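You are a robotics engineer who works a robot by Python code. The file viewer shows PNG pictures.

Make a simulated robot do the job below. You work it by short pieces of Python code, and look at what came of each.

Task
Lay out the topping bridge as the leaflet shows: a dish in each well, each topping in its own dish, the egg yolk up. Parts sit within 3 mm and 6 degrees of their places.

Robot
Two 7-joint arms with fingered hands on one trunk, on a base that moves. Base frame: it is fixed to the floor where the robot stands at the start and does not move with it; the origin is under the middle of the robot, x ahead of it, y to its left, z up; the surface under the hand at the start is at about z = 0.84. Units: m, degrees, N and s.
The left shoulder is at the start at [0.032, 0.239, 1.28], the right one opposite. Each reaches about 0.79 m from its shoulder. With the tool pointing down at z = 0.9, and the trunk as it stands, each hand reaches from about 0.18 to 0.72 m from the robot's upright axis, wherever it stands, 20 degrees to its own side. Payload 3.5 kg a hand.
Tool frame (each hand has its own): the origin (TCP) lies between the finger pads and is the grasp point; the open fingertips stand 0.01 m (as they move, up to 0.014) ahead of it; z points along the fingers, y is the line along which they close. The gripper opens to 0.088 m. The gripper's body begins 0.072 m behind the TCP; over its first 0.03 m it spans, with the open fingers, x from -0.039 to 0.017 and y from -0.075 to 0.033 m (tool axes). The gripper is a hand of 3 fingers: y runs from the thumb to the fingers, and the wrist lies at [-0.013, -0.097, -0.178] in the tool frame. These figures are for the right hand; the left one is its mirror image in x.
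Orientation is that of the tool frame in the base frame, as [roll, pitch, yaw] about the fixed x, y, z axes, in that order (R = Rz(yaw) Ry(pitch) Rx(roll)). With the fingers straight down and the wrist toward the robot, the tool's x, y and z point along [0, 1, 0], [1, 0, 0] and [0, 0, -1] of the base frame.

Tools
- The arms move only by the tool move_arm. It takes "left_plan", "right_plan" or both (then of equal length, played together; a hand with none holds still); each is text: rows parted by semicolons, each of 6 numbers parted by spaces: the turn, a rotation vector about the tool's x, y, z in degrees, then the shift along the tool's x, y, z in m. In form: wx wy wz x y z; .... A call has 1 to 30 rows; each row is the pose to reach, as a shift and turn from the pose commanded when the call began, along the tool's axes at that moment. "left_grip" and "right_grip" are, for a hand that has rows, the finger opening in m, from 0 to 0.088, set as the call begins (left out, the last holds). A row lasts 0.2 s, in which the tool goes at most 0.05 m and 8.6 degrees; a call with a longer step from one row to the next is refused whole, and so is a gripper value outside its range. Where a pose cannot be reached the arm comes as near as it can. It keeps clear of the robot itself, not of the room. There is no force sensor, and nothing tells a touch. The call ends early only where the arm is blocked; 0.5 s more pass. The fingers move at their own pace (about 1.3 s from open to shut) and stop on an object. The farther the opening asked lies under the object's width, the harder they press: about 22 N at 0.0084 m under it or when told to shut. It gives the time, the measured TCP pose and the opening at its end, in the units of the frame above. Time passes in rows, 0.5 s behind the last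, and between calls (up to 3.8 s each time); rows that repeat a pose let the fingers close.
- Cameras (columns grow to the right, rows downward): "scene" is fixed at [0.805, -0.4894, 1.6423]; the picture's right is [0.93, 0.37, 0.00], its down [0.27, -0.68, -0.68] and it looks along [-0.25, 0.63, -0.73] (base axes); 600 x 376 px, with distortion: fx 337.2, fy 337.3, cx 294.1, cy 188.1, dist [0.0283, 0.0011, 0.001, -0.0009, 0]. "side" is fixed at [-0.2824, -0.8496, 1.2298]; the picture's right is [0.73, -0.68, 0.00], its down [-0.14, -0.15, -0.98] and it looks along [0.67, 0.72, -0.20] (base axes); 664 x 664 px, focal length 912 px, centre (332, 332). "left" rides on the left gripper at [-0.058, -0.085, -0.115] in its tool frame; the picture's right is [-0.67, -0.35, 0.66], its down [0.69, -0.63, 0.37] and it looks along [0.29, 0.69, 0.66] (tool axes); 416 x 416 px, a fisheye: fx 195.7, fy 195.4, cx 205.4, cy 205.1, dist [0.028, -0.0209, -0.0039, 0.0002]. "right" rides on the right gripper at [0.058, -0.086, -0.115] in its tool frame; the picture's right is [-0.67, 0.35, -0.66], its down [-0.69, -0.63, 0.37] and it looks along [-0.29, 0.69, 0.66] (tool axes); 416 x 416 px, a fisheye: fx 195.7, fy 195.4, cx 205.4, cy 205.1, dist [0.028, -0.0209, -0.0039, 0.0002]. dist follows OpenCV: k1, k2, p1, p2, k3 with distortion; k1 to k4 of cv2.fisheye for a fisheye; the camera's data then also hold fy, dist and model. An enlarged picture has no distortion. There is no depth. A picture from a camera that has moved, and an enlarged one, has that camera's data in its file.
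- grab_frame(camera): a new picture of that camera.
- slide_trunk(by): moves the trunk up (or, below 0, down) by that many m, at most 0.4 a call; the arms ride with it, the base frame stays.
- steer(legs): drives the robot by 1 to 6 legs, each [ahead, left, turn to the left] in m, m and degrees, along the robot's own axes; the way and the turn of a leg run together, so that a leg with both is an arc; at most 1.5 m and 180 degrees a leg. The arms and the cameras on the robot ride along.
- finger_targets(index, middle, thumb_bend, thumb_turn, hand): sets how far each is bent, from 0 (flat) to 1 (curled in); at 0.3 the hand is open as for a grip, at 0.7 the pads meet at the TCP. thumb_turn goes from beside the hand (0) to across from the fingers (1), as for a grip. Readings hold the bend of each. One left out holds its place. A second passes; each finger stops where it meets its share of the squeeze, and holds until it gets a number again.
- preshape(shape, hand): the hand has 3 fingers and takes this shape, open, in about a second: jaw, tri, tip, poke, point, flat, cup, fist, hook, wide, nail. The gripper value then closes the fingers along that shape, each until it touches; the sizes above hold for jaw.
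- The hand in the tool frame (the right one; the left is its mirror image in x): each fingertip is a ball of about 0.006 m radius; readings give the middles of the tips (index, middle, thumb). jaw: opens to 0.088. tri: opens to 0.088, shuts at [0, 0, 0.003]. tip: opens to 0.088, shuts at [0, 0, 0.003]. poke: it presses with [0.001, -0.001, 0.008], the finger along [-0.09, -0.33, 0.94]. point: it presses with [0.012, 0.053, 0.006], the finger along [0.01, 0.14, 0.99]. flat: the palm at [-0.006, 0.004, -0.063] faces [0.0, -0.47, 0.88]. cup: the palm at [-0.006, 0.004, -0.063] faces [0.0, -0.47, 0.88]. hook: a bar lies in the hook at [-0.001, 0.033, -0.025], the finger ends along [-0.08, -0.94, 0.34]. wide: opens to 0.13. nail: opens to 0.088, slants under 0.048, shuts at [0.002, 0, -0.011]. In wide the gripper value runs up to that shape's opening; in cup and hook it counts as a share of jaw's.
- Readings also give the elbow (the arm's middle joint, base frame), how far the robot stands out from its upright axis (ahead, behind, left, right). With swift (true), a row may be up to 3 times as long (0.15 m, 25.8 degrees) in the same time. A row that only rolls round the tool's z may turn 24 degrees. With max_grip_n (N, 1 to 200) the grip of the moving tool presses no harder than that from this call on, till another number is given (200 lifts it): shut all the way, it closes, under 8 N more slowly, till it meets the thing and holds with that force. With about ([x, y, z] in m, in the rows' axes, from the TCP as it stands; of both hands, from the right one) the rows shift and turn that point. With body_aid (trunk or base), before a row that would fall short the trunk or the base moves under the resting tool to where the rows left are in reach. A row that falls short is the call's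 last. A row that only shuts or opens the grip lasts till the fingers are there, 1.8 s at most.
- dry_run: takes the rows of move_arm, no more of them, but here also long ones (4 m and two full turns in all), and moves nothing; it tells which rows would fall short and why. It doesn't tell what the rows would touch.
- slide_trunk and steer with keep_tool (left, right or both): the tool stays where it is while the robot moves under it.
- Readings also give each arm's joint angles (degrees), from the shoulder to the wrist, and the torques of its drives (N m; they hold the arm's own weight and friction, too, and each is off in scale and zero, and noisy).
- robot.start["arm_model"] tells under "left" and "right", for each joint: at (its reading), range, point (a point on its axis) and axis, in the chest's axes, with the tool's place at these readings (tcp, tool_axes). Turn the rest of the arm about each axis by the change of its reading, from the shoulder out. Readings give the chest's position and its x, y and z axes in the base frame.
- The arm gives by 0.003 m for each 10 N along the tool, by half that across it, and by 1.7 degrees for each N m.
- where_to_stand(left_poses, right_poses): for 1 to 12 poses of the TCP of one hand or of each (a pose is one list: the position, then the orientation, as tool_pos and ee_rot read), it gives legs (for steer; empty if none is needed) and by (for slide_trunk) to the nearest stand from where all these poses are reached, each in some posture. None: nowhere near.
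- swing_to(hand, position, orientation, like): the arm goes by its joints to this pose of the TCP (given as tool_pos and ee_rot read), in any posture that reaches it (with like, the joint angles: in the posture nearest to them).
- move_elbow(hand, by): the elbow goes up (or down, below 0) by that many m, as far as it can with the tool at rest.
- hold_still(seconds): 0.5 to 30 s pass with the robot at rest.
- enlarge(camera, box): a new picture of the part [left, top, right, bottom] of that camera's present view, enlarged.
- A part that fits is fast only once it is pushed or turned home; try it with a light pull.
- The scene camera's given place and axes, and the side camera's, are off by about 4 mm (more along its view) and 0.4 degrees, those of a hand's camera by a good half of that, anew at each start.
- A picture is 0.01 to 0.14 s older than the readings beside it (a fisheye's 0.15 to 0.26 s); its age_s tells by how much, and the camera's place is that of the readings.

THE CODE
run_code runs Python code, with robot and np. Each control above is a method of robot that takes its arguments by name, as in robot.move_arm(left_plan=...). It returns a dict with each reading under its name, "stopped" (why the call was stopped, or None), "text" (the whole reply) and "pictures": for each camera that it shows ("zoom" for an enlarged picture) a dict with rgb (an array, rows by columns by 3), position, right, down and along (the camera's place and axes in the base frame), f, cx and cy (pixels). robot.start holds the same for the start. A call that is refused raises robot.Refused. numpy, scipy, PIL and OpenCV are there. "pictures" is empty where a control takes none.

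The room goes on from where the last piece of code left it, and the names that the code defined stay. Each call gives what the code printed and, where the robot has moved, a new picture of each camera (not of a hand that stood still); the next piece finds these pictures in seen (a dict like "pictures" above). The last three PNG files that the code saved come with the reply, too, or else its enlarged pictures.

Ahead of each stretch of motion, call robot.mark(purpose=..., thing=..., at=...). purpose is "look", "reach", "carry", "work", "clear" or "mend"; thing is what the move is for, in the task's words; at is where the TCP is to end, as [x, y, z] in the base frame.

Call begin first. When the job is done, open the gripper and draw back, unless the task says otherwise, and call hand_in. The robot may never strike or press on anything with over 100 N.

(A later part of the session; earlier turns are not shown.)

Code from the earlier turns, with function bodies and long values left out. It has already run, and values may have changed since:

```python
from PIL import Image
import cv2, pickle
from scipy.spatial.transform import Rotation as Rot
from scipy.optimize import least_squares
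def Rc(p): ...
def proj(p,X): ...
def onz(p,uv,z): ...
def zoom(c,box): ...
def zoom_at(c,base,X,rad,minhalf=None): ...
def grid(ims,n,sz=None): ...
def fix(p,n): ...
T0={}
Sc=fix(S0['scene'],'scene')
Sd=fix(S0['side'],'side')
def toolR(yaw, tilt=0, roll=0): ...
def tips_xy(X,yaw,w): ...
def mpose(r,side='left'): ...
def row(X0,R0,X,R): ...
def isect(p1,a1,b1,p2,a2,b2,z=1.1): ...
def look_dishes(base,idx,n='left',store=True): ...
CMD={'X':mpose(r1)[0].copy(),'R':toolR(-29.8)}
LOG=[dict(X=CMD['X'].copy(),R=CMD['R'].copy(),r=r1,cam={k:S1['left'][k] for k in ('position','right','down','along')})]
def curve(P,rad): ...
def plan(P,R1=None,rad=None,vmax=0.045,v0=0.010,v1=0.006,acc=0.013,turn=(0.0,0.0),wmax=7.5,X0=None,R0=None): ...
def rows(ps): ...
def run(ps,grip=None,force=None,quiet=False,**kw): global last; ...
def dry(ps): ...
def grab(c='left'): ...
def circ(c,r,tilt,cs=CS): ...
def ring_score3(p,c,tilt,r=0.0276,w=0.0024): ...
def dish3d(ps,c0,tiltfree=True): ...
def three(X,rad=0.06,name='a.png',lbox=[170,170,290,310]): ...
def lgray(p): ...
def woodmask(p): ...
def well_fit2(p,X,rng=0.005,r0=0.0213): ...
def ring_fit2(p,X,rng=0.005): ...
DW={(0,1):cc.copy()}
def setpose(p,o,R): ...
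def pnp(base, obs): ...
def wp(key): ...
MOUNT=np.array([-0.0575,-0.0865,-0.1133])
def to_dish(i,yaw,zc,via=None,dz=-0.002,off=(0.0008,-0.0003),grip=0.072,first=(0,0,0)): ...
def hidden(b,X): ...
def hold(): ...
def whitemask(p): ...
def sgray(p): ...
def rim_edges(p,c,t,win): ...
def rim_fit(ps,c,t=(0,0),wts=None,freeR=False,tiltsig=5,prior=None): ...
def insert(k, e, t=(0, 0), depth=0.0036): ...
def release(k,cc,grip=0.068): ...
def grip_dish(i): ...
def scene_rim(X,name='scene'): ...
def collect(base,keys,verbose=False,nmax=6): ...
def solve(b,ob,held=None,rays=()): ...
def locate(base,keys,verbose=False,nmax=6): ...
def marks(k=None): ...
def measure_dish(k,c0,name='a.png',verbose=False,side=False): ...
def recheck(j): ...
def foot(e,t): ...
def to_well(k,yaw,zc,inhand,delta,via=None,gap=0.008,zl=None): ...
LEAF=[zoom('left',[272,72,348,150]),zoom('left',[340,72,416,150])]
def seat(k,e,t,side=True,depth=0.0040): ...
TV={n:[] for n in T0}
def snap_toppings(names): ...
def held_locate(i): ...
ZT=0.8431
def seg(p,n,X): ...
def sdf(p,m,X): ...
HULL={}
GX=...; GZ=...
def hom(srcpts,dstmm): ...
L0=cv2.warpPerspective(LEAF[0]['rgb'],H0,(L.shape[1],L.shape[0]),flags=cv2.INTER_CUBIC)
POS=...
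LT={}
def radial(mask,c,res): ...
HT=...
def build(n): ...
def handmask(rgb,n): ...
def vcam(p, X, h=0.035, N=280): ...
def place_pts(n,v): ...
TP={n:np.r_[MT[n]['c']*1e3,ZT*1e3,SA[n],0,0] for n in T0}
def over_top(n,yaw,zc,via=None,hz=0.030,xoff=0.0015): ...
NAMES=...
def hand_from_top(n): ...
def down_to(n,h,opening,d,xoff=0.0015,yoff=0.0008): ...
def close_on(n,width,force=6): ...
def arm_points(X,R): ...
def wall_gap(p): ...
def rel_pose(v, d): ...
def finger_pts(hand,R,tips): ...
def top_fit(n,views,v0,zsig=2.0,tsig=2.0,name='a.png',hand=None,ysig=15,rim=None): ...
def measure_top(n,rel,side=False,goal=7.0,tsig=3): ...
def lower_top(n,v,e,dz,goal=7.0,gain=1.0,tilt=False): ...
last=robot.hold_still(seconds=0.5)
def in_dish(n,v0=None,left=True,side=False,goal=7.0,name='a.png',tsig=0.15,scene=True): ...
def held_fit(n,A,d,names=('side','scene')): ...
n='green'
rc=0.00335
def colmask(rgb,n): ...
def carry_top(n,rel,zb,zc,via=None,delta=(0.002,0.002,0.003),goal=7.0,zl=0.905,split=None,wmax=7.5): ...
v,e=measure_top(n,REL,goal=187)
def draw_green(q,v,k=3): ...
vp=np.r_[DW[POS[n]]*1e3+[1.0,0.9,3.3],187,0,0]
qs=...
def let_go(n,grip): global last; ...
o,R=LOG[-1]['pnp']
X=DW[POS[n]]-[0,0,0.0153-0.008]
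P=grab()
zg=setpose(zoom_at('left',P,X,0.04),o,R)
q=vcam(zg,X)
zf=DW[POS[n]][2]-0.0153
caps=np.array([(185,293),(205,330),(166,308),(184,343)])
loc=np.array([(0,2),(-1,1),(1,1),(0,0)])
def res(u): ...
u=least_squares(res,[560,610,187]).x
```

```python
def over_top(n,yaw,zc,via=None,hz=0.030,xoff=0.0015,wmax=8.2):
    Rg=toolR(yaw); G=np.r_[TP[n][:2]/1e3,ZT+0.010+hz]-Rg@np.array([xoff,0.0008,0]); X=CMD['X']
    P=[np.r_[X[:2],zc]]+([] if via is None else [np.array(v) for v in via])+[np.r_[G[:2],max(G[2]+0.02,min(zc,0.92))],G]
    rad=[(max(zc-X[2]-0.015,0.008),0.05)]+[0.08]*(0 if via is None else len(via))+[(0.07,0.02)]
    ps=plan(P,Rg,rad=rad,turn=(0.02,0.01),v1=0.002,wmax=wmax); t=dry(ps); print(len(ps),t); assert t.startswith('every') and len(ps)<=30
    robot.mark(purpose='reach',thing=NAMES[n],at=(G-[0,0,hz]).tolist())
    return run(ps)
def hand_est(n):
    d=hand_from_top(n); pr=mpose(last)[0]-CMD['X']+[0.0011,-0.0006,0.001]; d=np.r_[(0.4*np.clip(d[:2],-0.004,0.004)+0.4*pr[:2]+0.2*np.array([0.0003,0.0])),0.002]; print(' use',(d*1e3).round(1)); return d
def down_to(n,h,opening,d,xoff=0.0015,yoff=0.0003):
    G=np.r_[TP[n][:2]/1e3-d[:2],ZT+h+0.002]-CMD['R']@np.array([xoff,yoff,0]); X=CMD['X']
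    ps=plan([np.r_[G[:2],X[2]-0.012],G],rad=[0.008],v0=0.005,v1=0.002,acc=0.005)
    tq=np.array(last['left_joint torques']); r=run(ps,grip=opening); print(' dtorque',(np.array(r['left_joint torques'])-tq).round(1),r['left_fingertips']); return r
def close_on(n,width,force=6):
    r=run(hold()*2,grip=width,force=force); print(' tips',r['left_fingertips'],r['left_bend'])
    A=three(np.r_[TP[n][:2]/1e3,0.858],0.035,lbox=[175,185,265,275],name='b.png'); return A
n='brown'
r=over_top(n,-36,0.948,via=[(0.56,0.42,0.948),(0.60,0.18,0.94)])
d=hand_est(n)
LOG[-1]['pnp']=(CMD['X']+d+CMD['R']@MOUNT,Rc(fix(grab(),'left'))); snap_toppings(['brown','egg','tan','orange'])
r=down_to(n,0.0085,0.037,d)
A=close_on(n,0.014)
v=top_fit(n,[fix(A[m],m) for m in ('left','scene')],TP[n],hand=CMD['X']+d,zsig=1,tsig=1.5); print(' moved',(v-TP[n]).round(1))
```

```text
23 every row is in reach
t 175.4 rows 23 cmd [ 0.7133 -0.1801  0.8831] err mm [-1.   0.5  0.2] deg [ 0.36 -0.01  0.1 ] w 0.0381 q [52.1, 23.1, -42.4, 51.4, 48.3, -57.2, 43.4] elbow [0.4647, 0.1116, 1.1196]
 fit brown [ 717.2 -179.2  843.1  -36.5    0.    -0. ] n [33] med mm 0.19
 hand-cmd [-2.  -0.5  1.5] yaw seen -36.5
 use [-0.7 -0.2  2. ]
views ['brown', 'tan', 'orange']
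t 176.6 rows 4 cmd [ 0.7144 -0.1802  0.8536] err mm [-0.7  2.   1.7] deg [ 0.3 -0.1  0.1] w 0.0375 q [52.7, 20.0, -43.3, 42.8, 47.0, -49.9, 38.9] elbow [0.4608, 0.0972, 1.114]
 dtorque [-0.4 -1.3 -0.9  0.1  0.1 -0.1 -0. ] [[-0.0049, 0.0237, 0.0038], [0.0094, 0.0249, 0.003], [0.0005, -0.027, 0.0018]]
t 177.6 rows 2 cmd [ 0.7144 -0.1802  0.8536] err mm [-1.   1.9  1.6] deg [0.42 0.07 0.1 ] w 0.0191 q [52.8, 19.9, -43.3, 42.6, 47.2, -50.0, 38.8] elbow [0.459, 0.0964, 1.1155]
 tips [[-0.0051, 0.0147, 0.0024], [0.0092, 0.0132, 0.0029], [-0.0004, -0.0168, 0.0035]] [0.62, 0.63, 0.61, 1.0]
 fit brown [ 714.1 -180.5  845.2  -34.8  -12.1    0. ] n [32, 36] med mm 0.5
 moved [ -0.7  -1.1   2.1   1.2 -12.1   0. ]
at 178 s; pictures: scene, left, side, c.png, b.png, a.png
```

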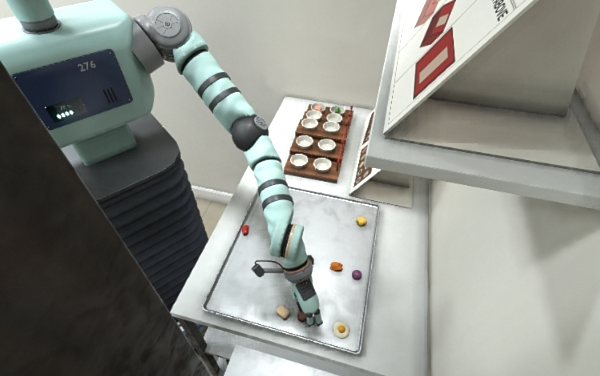

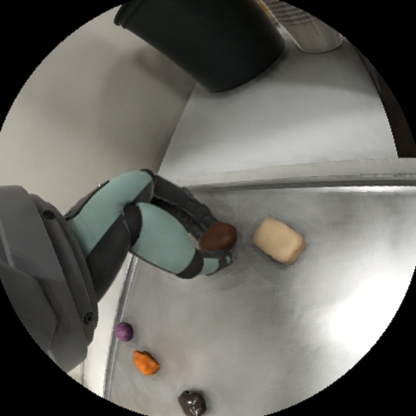

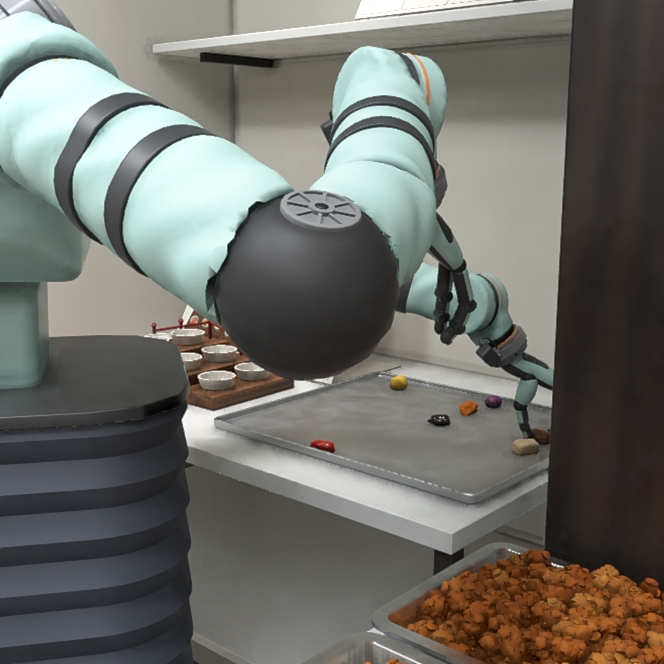

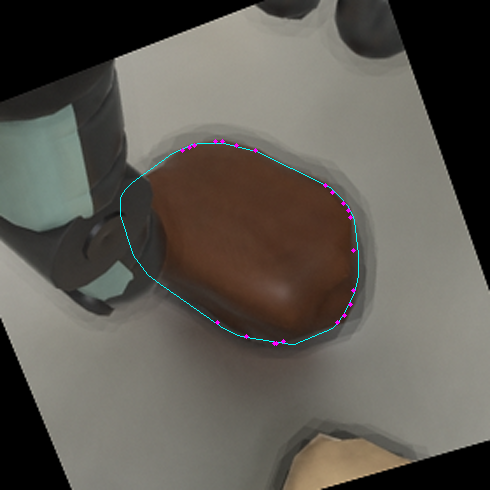

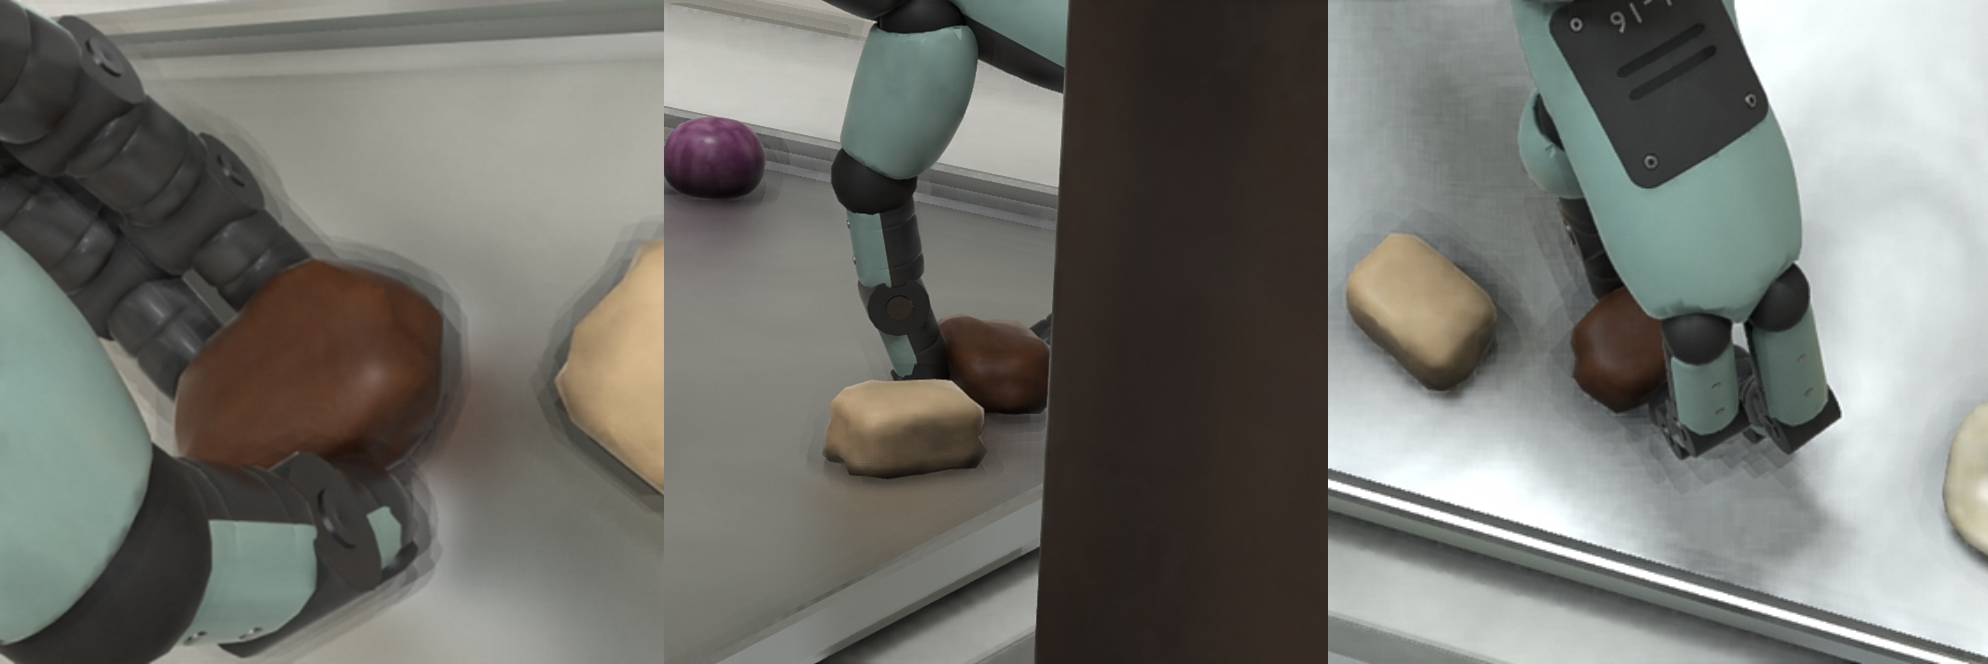

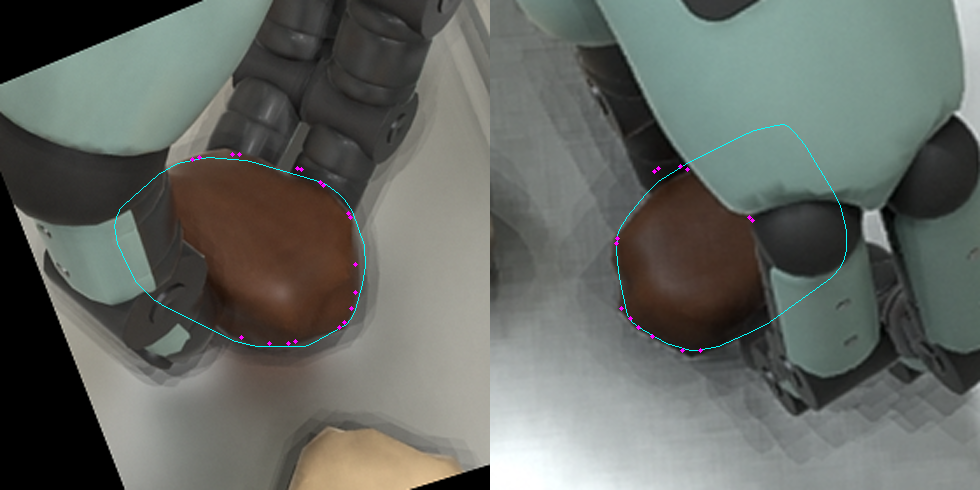

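```python
REL=rel_pose(np.array([714.3,-179.8,843.1,-35,0,0]),np.array([-0.0003,0.0008,0.0025])); print(REL); GRIPMIN=0.016
r=carry_top(n,REL,0.002,0.948,via=[(0.59,0.20,0.94),(0.565,0.42,0.948)],delta=(0.0015,0.002,0.003)); print(r['left_fingertips'])
v,e=measure_top(n,REL,tsig=1.0)
```

```text
(array([-0.0002,  0.0004,  0.013 ]), np.float64(0.9999999999999716))
ik [-59.  92.   0.  83.  44.   1.  69.] 0.0001 wall gaps [0.19, 0.163, 0.163, 0.163]
rows 22
every row is in reach
t 183.0 rows 22 cmd [0.568  0.5295 0.9088] err mm [-0.9  1.   2.5] deg [-0.02  0.2  -0.  ] w 0.0188 q [-47.1, 62.4, 26.4, 84.3, 84.0, -36.2, 13.8] elbow [0.2089, 0.4882, 1.2039]
[[-0.0051, 0.0147, 0.0024], [0.0092, 0.0132, 0.0029], [0.0012, -0.0163, 0.0017]]
 pnp n 5 [ 1.1  0.  -0.8] [-0.03  0.05  0.06] maxres 1.1 hand-cmd [0.8 2.7 2.8] sd [0.35 0.37 0.25]
 fit brown [567.5 532.7 899.1  10.8  -0.2  -0.1] n [16, 15] med mm 0.24
OFFSET from dish rim centre [-2.4  1.4  2.3] yaw err 3.8 tilt [-0.2 -0.1] predicted [-0.7  0.7  1.8] tip over rim 10.8
at 183 s; pictures: scene, left, side, b.png, a.png
```

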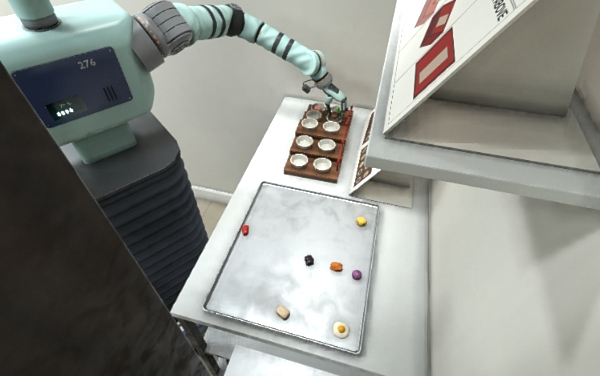

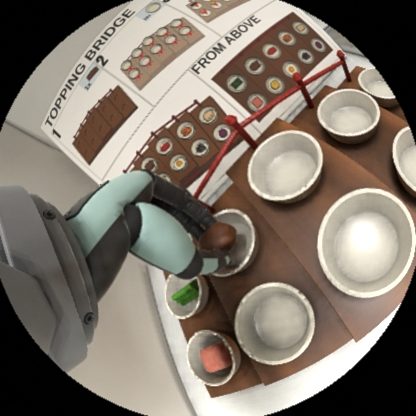

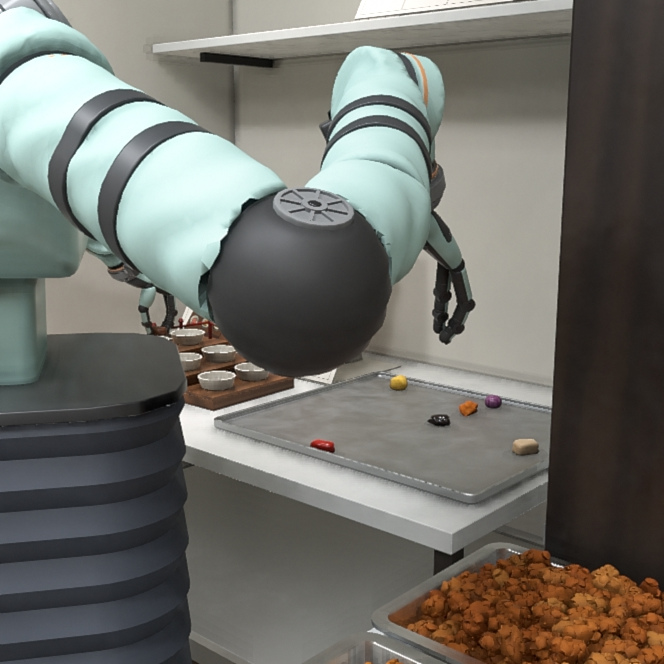

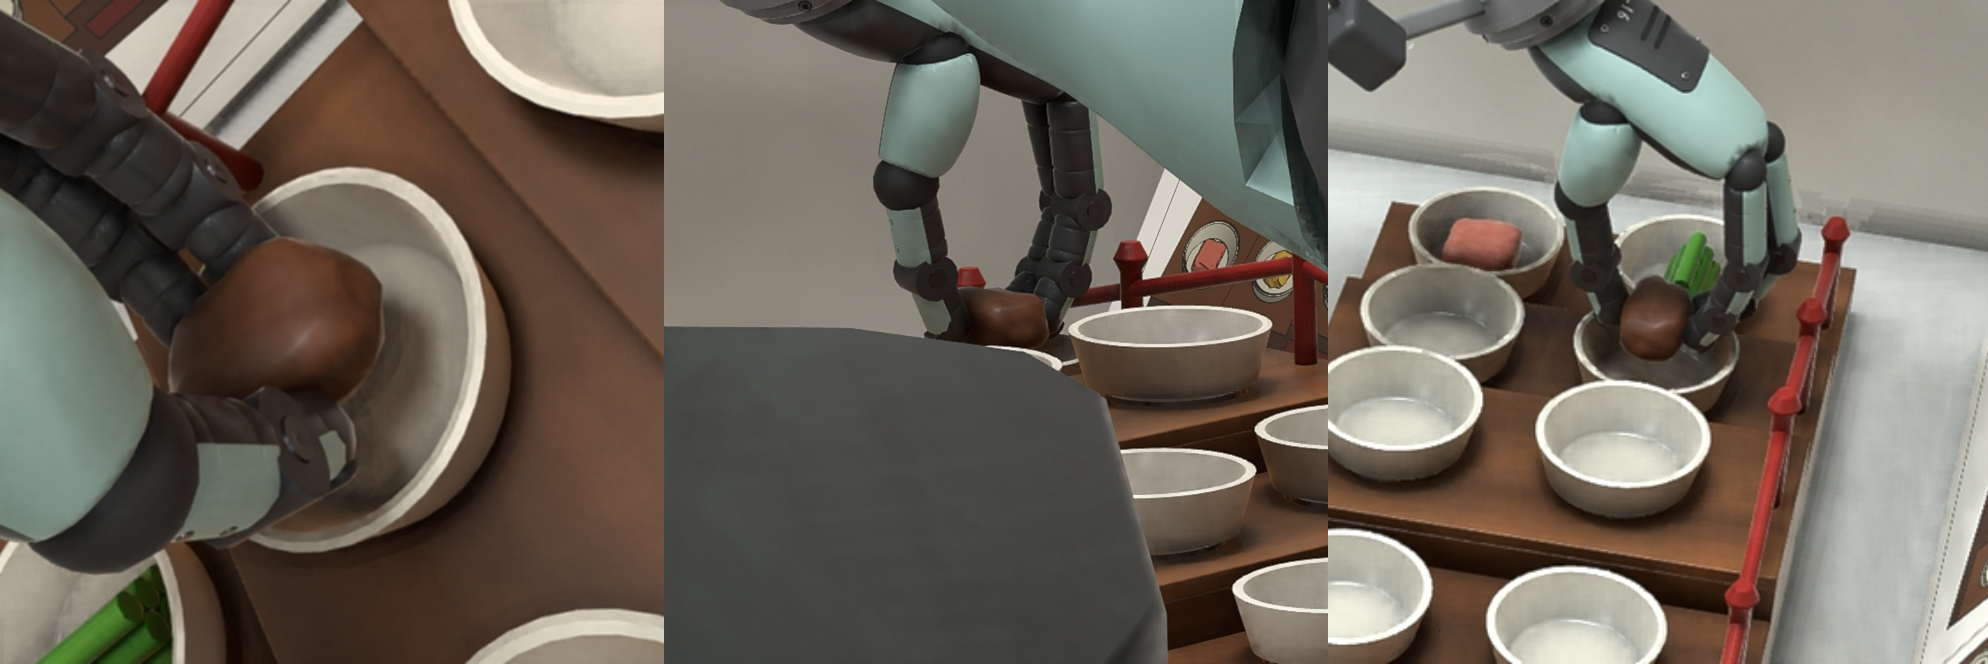

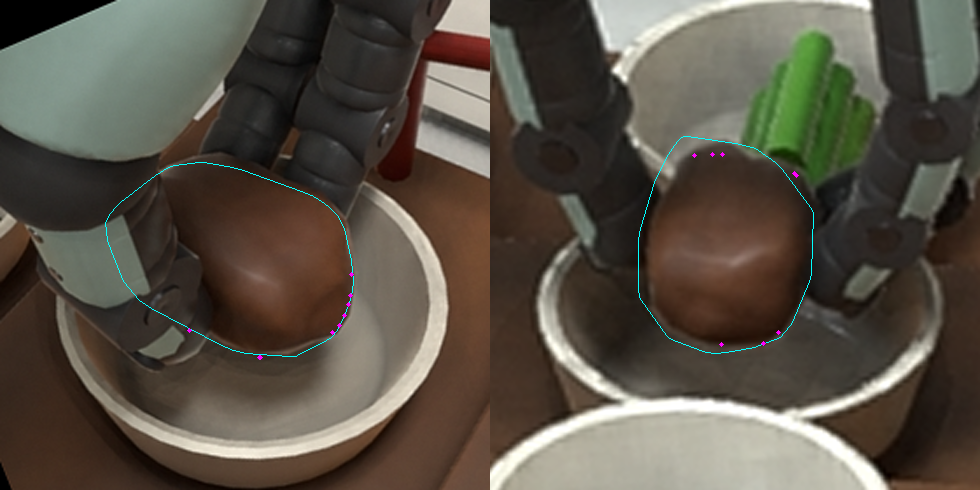

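```python
v[3]=8.5
r=lower_top(n,v,np.array([-1.4,0.6,0]),0.0065)
let_go(n,0.026)
def overview(names,goals=None,h=0.032,name='a.png',keys=None,scene=True):
    P=grab(); o,R=locate(P,[('p',j) for j in DW],nmax=6); ims=[]
    for m in names:
        k=POS[m]; X=DW[k]-[0,0,0.0153-HT[m]*0.55]; vs=[setpose(zoom_at('left',P,X,0.04),o,R)]+([fix(zoom_at('scene',Sc,X,0.04),'scene')] if scene else [])
        for p in vs:
            q=vcam(p,X,h,256); im=cv2.resize(q['rgb'],None,fx=1.5,fy=1.5,interpolation=cv2.INTER_CUBIC); im=np.clip(im*1.2,0,255).astype(np.uint8)
            g=(goals or {}).get(m,7.0); cv2.polylines(im,[cv2.convexHull(((proj(q,place_pts(m,np.r_[DW[k]*1e3-[0,0,15.3],g,0,0]))+.5)*1.5-.5).round().astype(np.int32))],True,(0,255,255),1); ims.append(im)
    Image.fromarray(grid(ims,4)).save(name); return o,R
overview(['brown','pink','green'])
```

```text
t 184.1 rows 3 cmd [0.5694 0.5289 0.9023] err mm [-0.1  0.8  2.8] deg [-0.1  -0.01 -0.1 ] w 0.0188 q [-45.6, 61.8, 25.3, 83.0, 85.5, -35.6, 10.0] elbow [0.2093, 0.4871, 1.1989]
 dtorque [ 0.8  0.3 -0.3 -0.5 -0.1 -0.   0. ]
t 185.2 rows 2 cmd [0.5694 0.5289 0.9023] err mm [-0.4  1.2  3.3] deg [-0.1  -0.01 -0.  ] w 0.023 q [-45.8, 61.8, 25.4, 83.0, 85.6, -35.6, 9.9] elbow [0.2129, 0.4882, 1.1972]
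 tips [[-0.0051, 0.019, 0.004], [0.009, 0.0169, 0.0028], [0.0008, -0.0187, 0.0018]]
 pnp n 6 [ 1.2  0.3 -0.3] [ 0.04 -0.01  0.2 ] maxres 2.9 hand-cmd [0.1 1.4 3. ] sd [0.35 0.35 0.22]
at 185 s; pictures: scene, left, side, a.png
```

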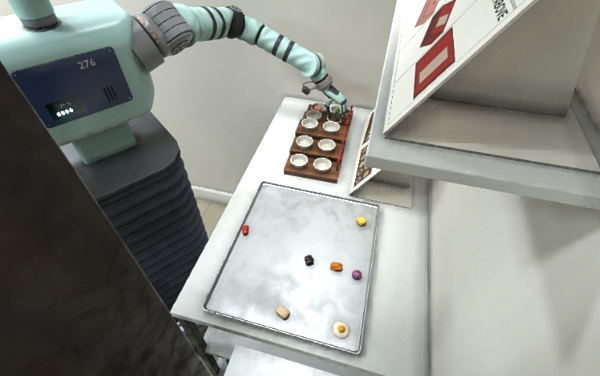

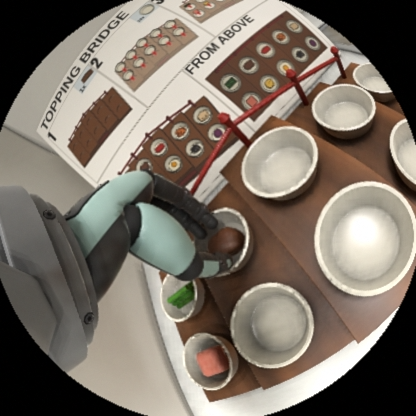

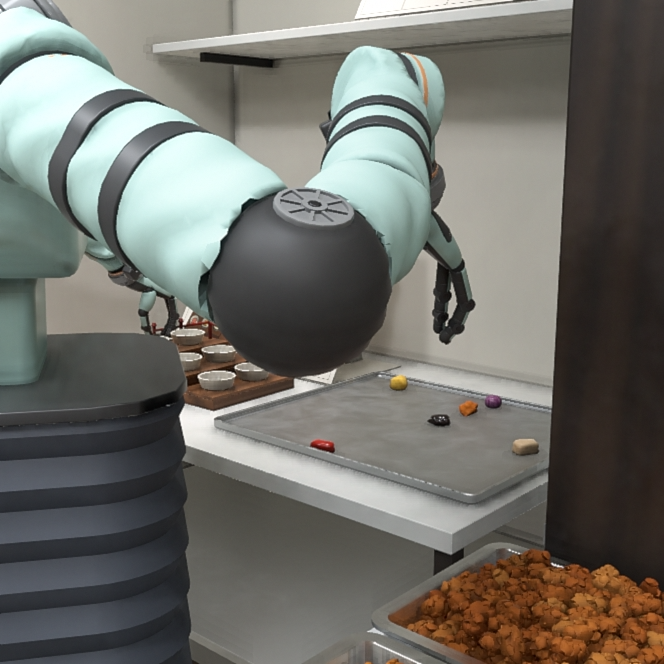

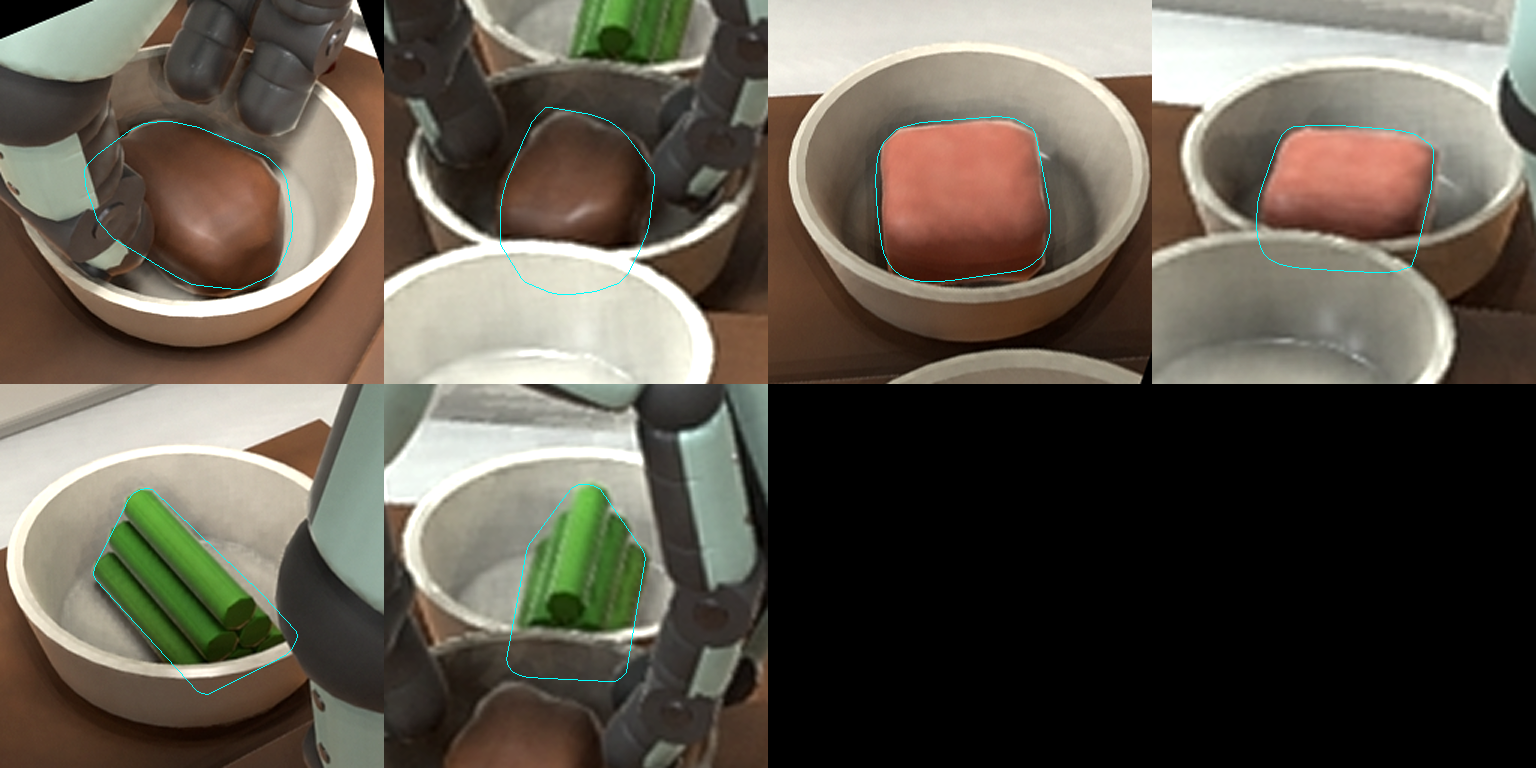

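```python
n='yellow'
r=over_top(n,-30,0.950,via=[(0.56,0.40,0.95),(0.61,0.19,0.94)])
d=hand_est(n)
P=grab(); zy=zoom_at('left',P,T0[n],0.03); zf_=fix(zy,'left')
vy=top_fit(n,[zf_],TP[n],zsig=0.02,tsig=0.1,name='c.png',ysig=0.1)
TV[n].append(setpose(zy,zf_['position']-np.r_[(vy-TP[n])[:2]/1e3,0],Rc(zf_)))
ims=[cv2.resize(vcam(p,T0[n],0.022,220)['rgb'],(330,330),interpolation=cv2.INTER_CUBIC) for p in TV[n]]+[cv2.resize(LT[n][24:376,24:376],(330,330))]
for p in TV[n]: a=T0[n]-p['position']; print('view az',round(np.degrees(np.arctan2(a[1],a[0]))),'el',round(np.degrees(np.arcsin(-a[2]/np.linalg.norm(a)))))
Image.fromarray(grid(ims,3)).resize((1485,990),Image.LANCZOS).save('a.png')
```

```text
16 every row is in reach
t 189.6 rows 16 cmd [0.7723 0.1355 0.8831] err mm [-0.8 -0.5  2.7] deg [ 0.   0.  -0.2] w 0.0254 q [24.5, 51.3, -18.0, 67.5, 70.1, -54.9, 14.0] elbow [0.4358, 0.3155, 1.1141]
 fit yellow [774.4 135.5 843.1 -71.7  -0.    0. ] n [30] med mm 0.18
 hand-cmd [-1.2  0.4  3.4] yaw seen -71.7
 use [-0.3 -0.3  2. ]
 fit yellow [774.3 135.5 843.1 -70.   -0.    0. ] n [31] med mm 0.23
view az 40 el 40
view az -1 el 46
view az 93 el 52
view az 43 el 15
view az 4 el 54
at 190 s; pictures: scene, left, side, c.png, a.png
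```

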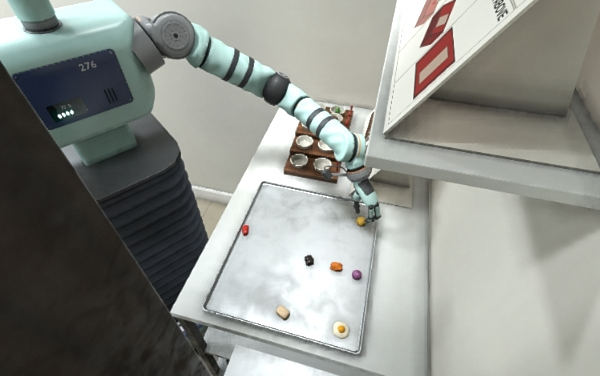

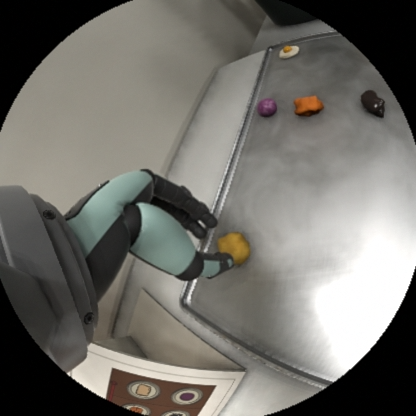

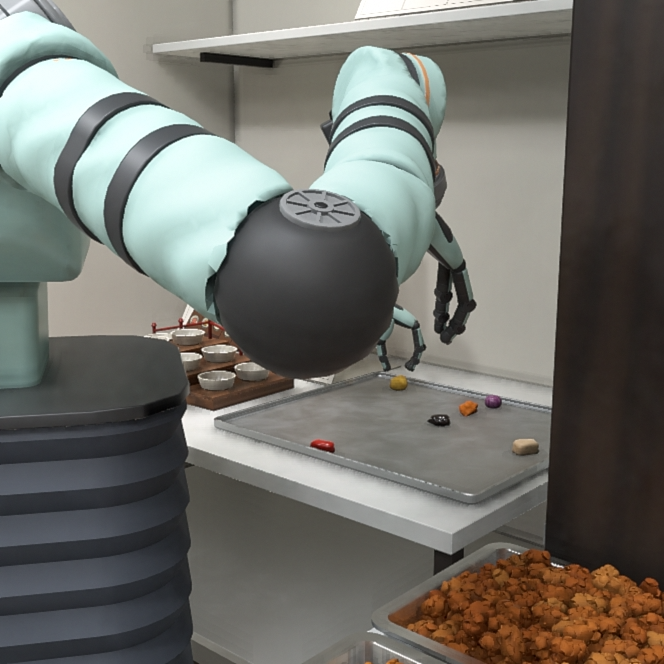

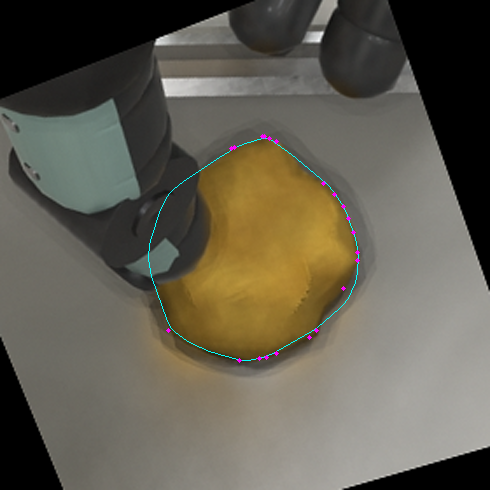

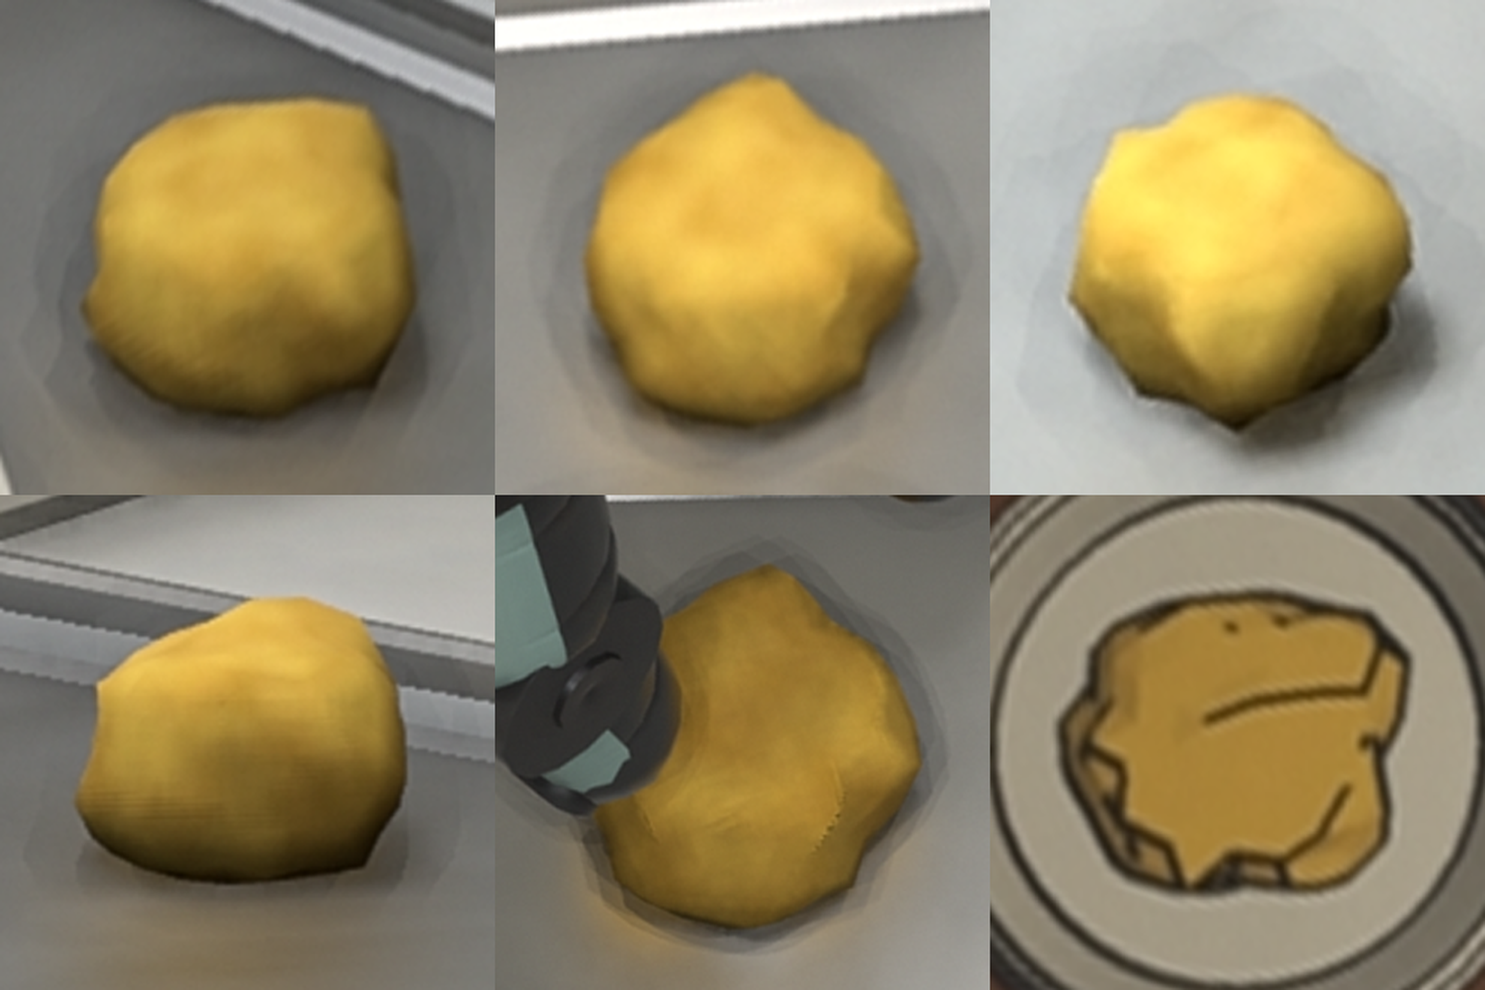

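```python
import inspect
print(type(LEAF), type(LT), type(L0))
for nm in ['LEAF','LT','L0','LM']:
    o_=globals()[nm]
    print(nm, type(o_), getattr(o_,'shape',None), list(o_.keys()) if isinstance(o_,dict) else '')
X=np.r_[TP['yellow'][:2]/1e3,0.853]
P=grab()
a=zoom_at('left',P,X,0.03); b=zoom_at('side',Sd,X,0.03); c=zoom_at('scene',Sc,X,0.03)
ims=[cv2.resize(vcam(p,X,0.03,256)['rgb'],(500,500),interpolation=cv2.INTER_CUBIC) for p in (a,fix(b,'side'),fix(c,'scene'))]
Image.fromarray(np.hstack(ims)).save('a.png')
Image.fromarray(cv2.resize(P['rgb'],(832,832))).save('b.png')
```

```text
<class 'list'> <class 'dict'> <class 'numpy.ndarray'>
LEAF <class 'list'> None 
LT <class 'dict'> None ['green', 'brown', 'red', 'orange', 'tan', 'pink', 'yellow', 'egg', 'black', 'purple']
L0 <class 'numpy.ndarray'> (756, 1512, 3) 
LM <class 'dict'> None ['green', 'brown', 'red', 'orange', 'tan', 'pink', 'yellow', 'egg', 'black', 'purple']
at 190 s; pictures: a.png, b.png
```

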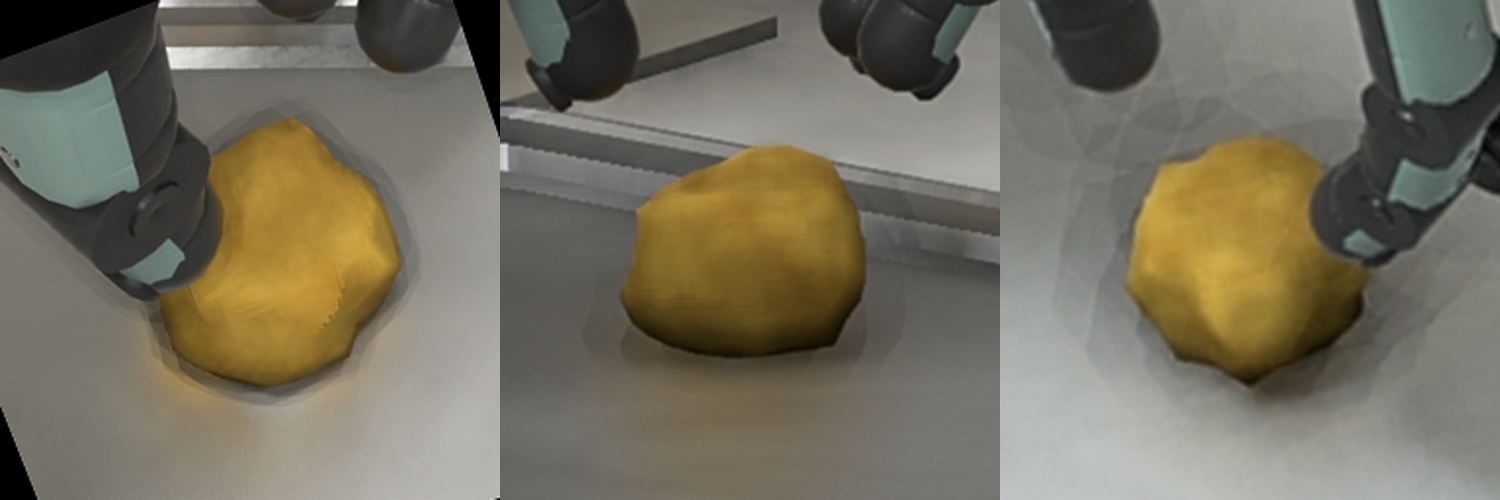

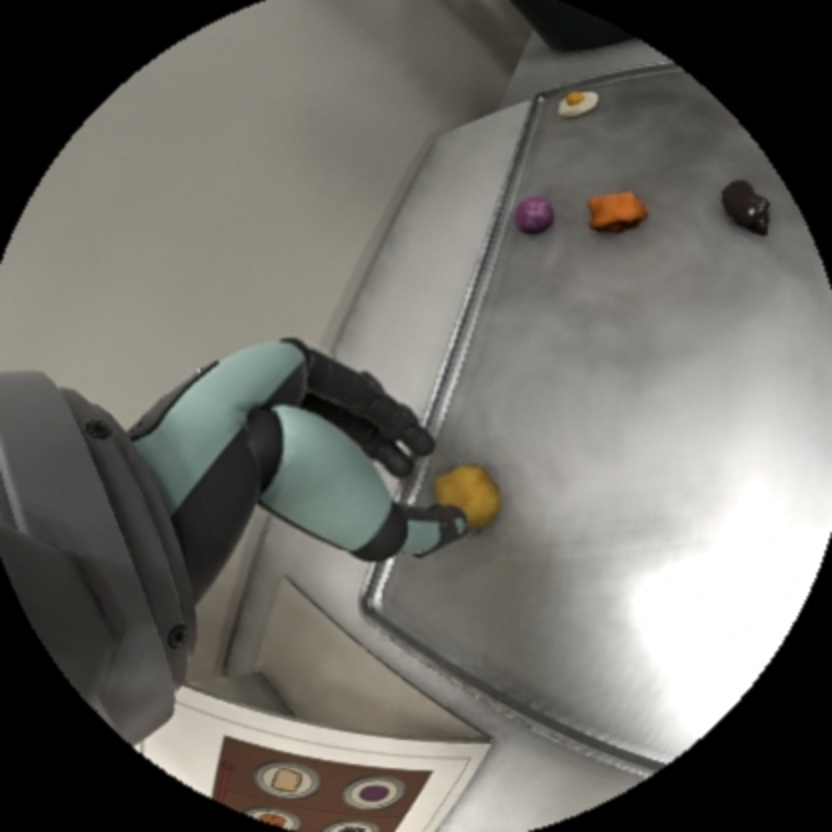

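```python
Image.fromarray(L0).save('a.png')
print(LT['yellow'].shape)
Image.fromarray(grid([cv2.resize(LT[k_],(380,380),interpolation=cv2.INTER_CUBIC) for k_ in ['yellow','red','black','orange','tan','egg','purple','brown']],4)).save('b.png')
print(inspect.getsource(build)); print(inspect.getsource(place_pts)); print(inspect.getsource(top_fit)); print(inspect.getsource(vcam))
print(type(HULL['yellow']), getattr(HULL['yellow'],'shape',None), GX.shape, GX.min(), GX.max(), GZ.min(), GZ.max())
print([ (len(TV[k_]), type(TV[k_][0])) for k_ in TV])
```

```text
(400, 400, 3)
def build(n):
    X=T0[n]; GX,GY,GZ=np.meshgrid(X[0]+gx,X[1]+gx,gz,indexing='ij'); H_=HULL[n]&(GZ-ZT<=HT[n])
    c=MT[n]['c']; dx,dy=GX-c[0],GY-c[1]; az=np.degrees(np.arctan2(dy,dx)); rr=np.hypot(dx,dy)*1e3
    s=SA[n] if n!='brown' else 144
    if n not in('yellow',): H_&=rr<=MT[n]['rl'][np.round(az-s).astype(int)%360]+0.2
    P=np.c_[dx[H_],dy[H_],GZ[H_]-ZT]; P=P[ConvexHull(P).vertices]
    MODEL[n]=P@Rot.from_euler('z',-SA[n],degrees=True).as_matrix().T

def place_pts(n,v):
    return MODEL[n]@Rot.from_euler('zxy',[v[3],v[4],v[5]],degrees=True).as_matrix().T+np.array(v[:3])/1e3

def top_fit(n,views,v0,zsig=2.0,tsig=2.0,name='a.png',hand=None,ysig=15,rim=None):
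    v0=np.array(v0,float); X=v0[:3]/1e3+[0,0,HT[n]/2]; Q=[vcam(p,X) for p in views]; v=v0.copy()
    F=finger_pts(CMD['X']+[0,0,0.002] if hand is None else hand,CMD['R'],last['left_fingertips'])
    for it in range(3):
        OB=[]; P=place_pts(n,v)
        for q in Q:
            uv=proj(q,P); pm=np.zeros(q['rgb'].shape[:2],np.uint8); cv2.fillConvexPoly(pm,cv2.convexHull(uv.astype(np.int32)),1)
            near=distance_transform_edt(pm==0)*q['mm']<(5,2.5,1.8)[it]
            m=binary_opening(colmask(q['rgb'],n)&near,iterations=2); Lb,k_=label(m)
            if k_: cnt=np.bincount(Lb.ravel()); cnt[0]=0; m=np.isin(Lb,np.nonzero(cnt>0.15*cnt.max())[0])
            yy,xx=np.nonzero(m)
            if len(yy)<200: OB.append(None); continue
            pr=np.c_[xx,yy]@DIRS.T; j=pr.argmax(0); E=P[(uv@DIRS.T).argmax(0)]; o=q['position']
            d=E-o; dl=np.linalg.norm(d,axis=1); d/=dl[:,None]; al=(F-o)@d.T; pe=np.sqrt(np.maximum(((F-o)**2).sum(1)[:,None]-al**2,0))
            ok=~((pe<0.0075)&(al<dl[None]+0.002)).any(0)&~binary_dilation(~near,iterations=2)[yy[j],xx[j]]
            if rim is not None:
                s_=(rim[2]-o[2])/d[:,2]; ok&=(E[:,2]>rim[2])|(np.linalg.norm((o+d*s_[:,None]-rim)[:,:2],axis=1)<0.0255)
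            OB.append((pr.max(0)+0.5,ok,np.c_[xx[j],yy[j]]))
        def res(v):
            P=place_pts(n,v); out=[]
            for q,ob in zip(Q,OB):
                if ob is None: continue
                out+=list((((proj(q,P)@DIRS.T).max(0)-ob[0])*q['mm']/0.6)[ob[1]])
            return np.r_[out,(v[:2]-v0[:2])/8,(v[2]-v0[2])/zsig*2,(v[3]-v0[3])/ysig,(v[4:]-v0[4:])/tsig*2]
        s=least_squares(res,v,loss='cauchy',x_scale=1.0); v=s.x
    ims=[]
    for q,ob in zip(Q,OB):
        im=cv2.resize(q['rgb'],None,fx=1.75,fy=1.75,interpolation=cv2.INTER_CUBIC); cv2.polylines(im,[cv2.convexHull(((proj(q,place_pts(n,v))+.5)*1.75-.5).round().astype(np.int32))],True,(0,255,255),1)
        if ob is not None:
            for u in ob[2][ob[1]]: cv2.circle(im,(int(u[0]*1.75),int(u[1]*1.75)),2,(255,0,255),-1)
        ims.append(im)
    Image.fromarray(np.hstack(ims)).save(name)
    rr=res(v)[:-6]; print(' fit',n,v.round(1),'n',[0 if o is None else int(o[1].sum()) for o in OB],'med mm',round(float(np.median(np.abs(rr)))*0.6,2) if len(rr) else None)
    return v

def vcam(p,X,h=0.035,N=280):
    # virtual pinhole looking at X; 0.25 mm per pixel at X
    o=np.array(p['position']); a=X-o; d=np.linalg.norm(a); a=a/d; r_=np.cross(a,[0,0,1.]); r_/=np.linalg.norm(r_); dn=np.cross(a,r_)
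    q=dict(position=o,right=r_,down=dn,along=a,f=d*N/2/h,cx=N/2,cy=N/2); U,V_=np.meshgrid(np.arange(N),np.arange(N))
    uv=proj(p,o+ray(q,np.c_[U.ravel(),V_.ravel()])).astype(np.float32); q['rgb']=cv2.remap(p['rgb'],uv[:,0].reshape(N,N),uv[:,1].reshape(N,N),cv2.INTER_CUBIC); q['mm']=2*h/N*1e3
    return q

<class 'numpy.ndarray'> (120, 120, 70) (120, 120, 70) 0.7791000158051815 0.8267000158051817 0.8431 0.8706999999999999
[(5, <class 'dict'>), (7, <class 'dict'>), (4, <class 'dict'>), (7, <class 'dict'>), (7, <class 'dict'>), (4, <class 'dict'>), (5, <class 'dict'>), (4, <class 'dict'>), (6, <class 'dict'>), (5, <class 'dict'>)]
at 190 s; pictures: a.png, b.png
```

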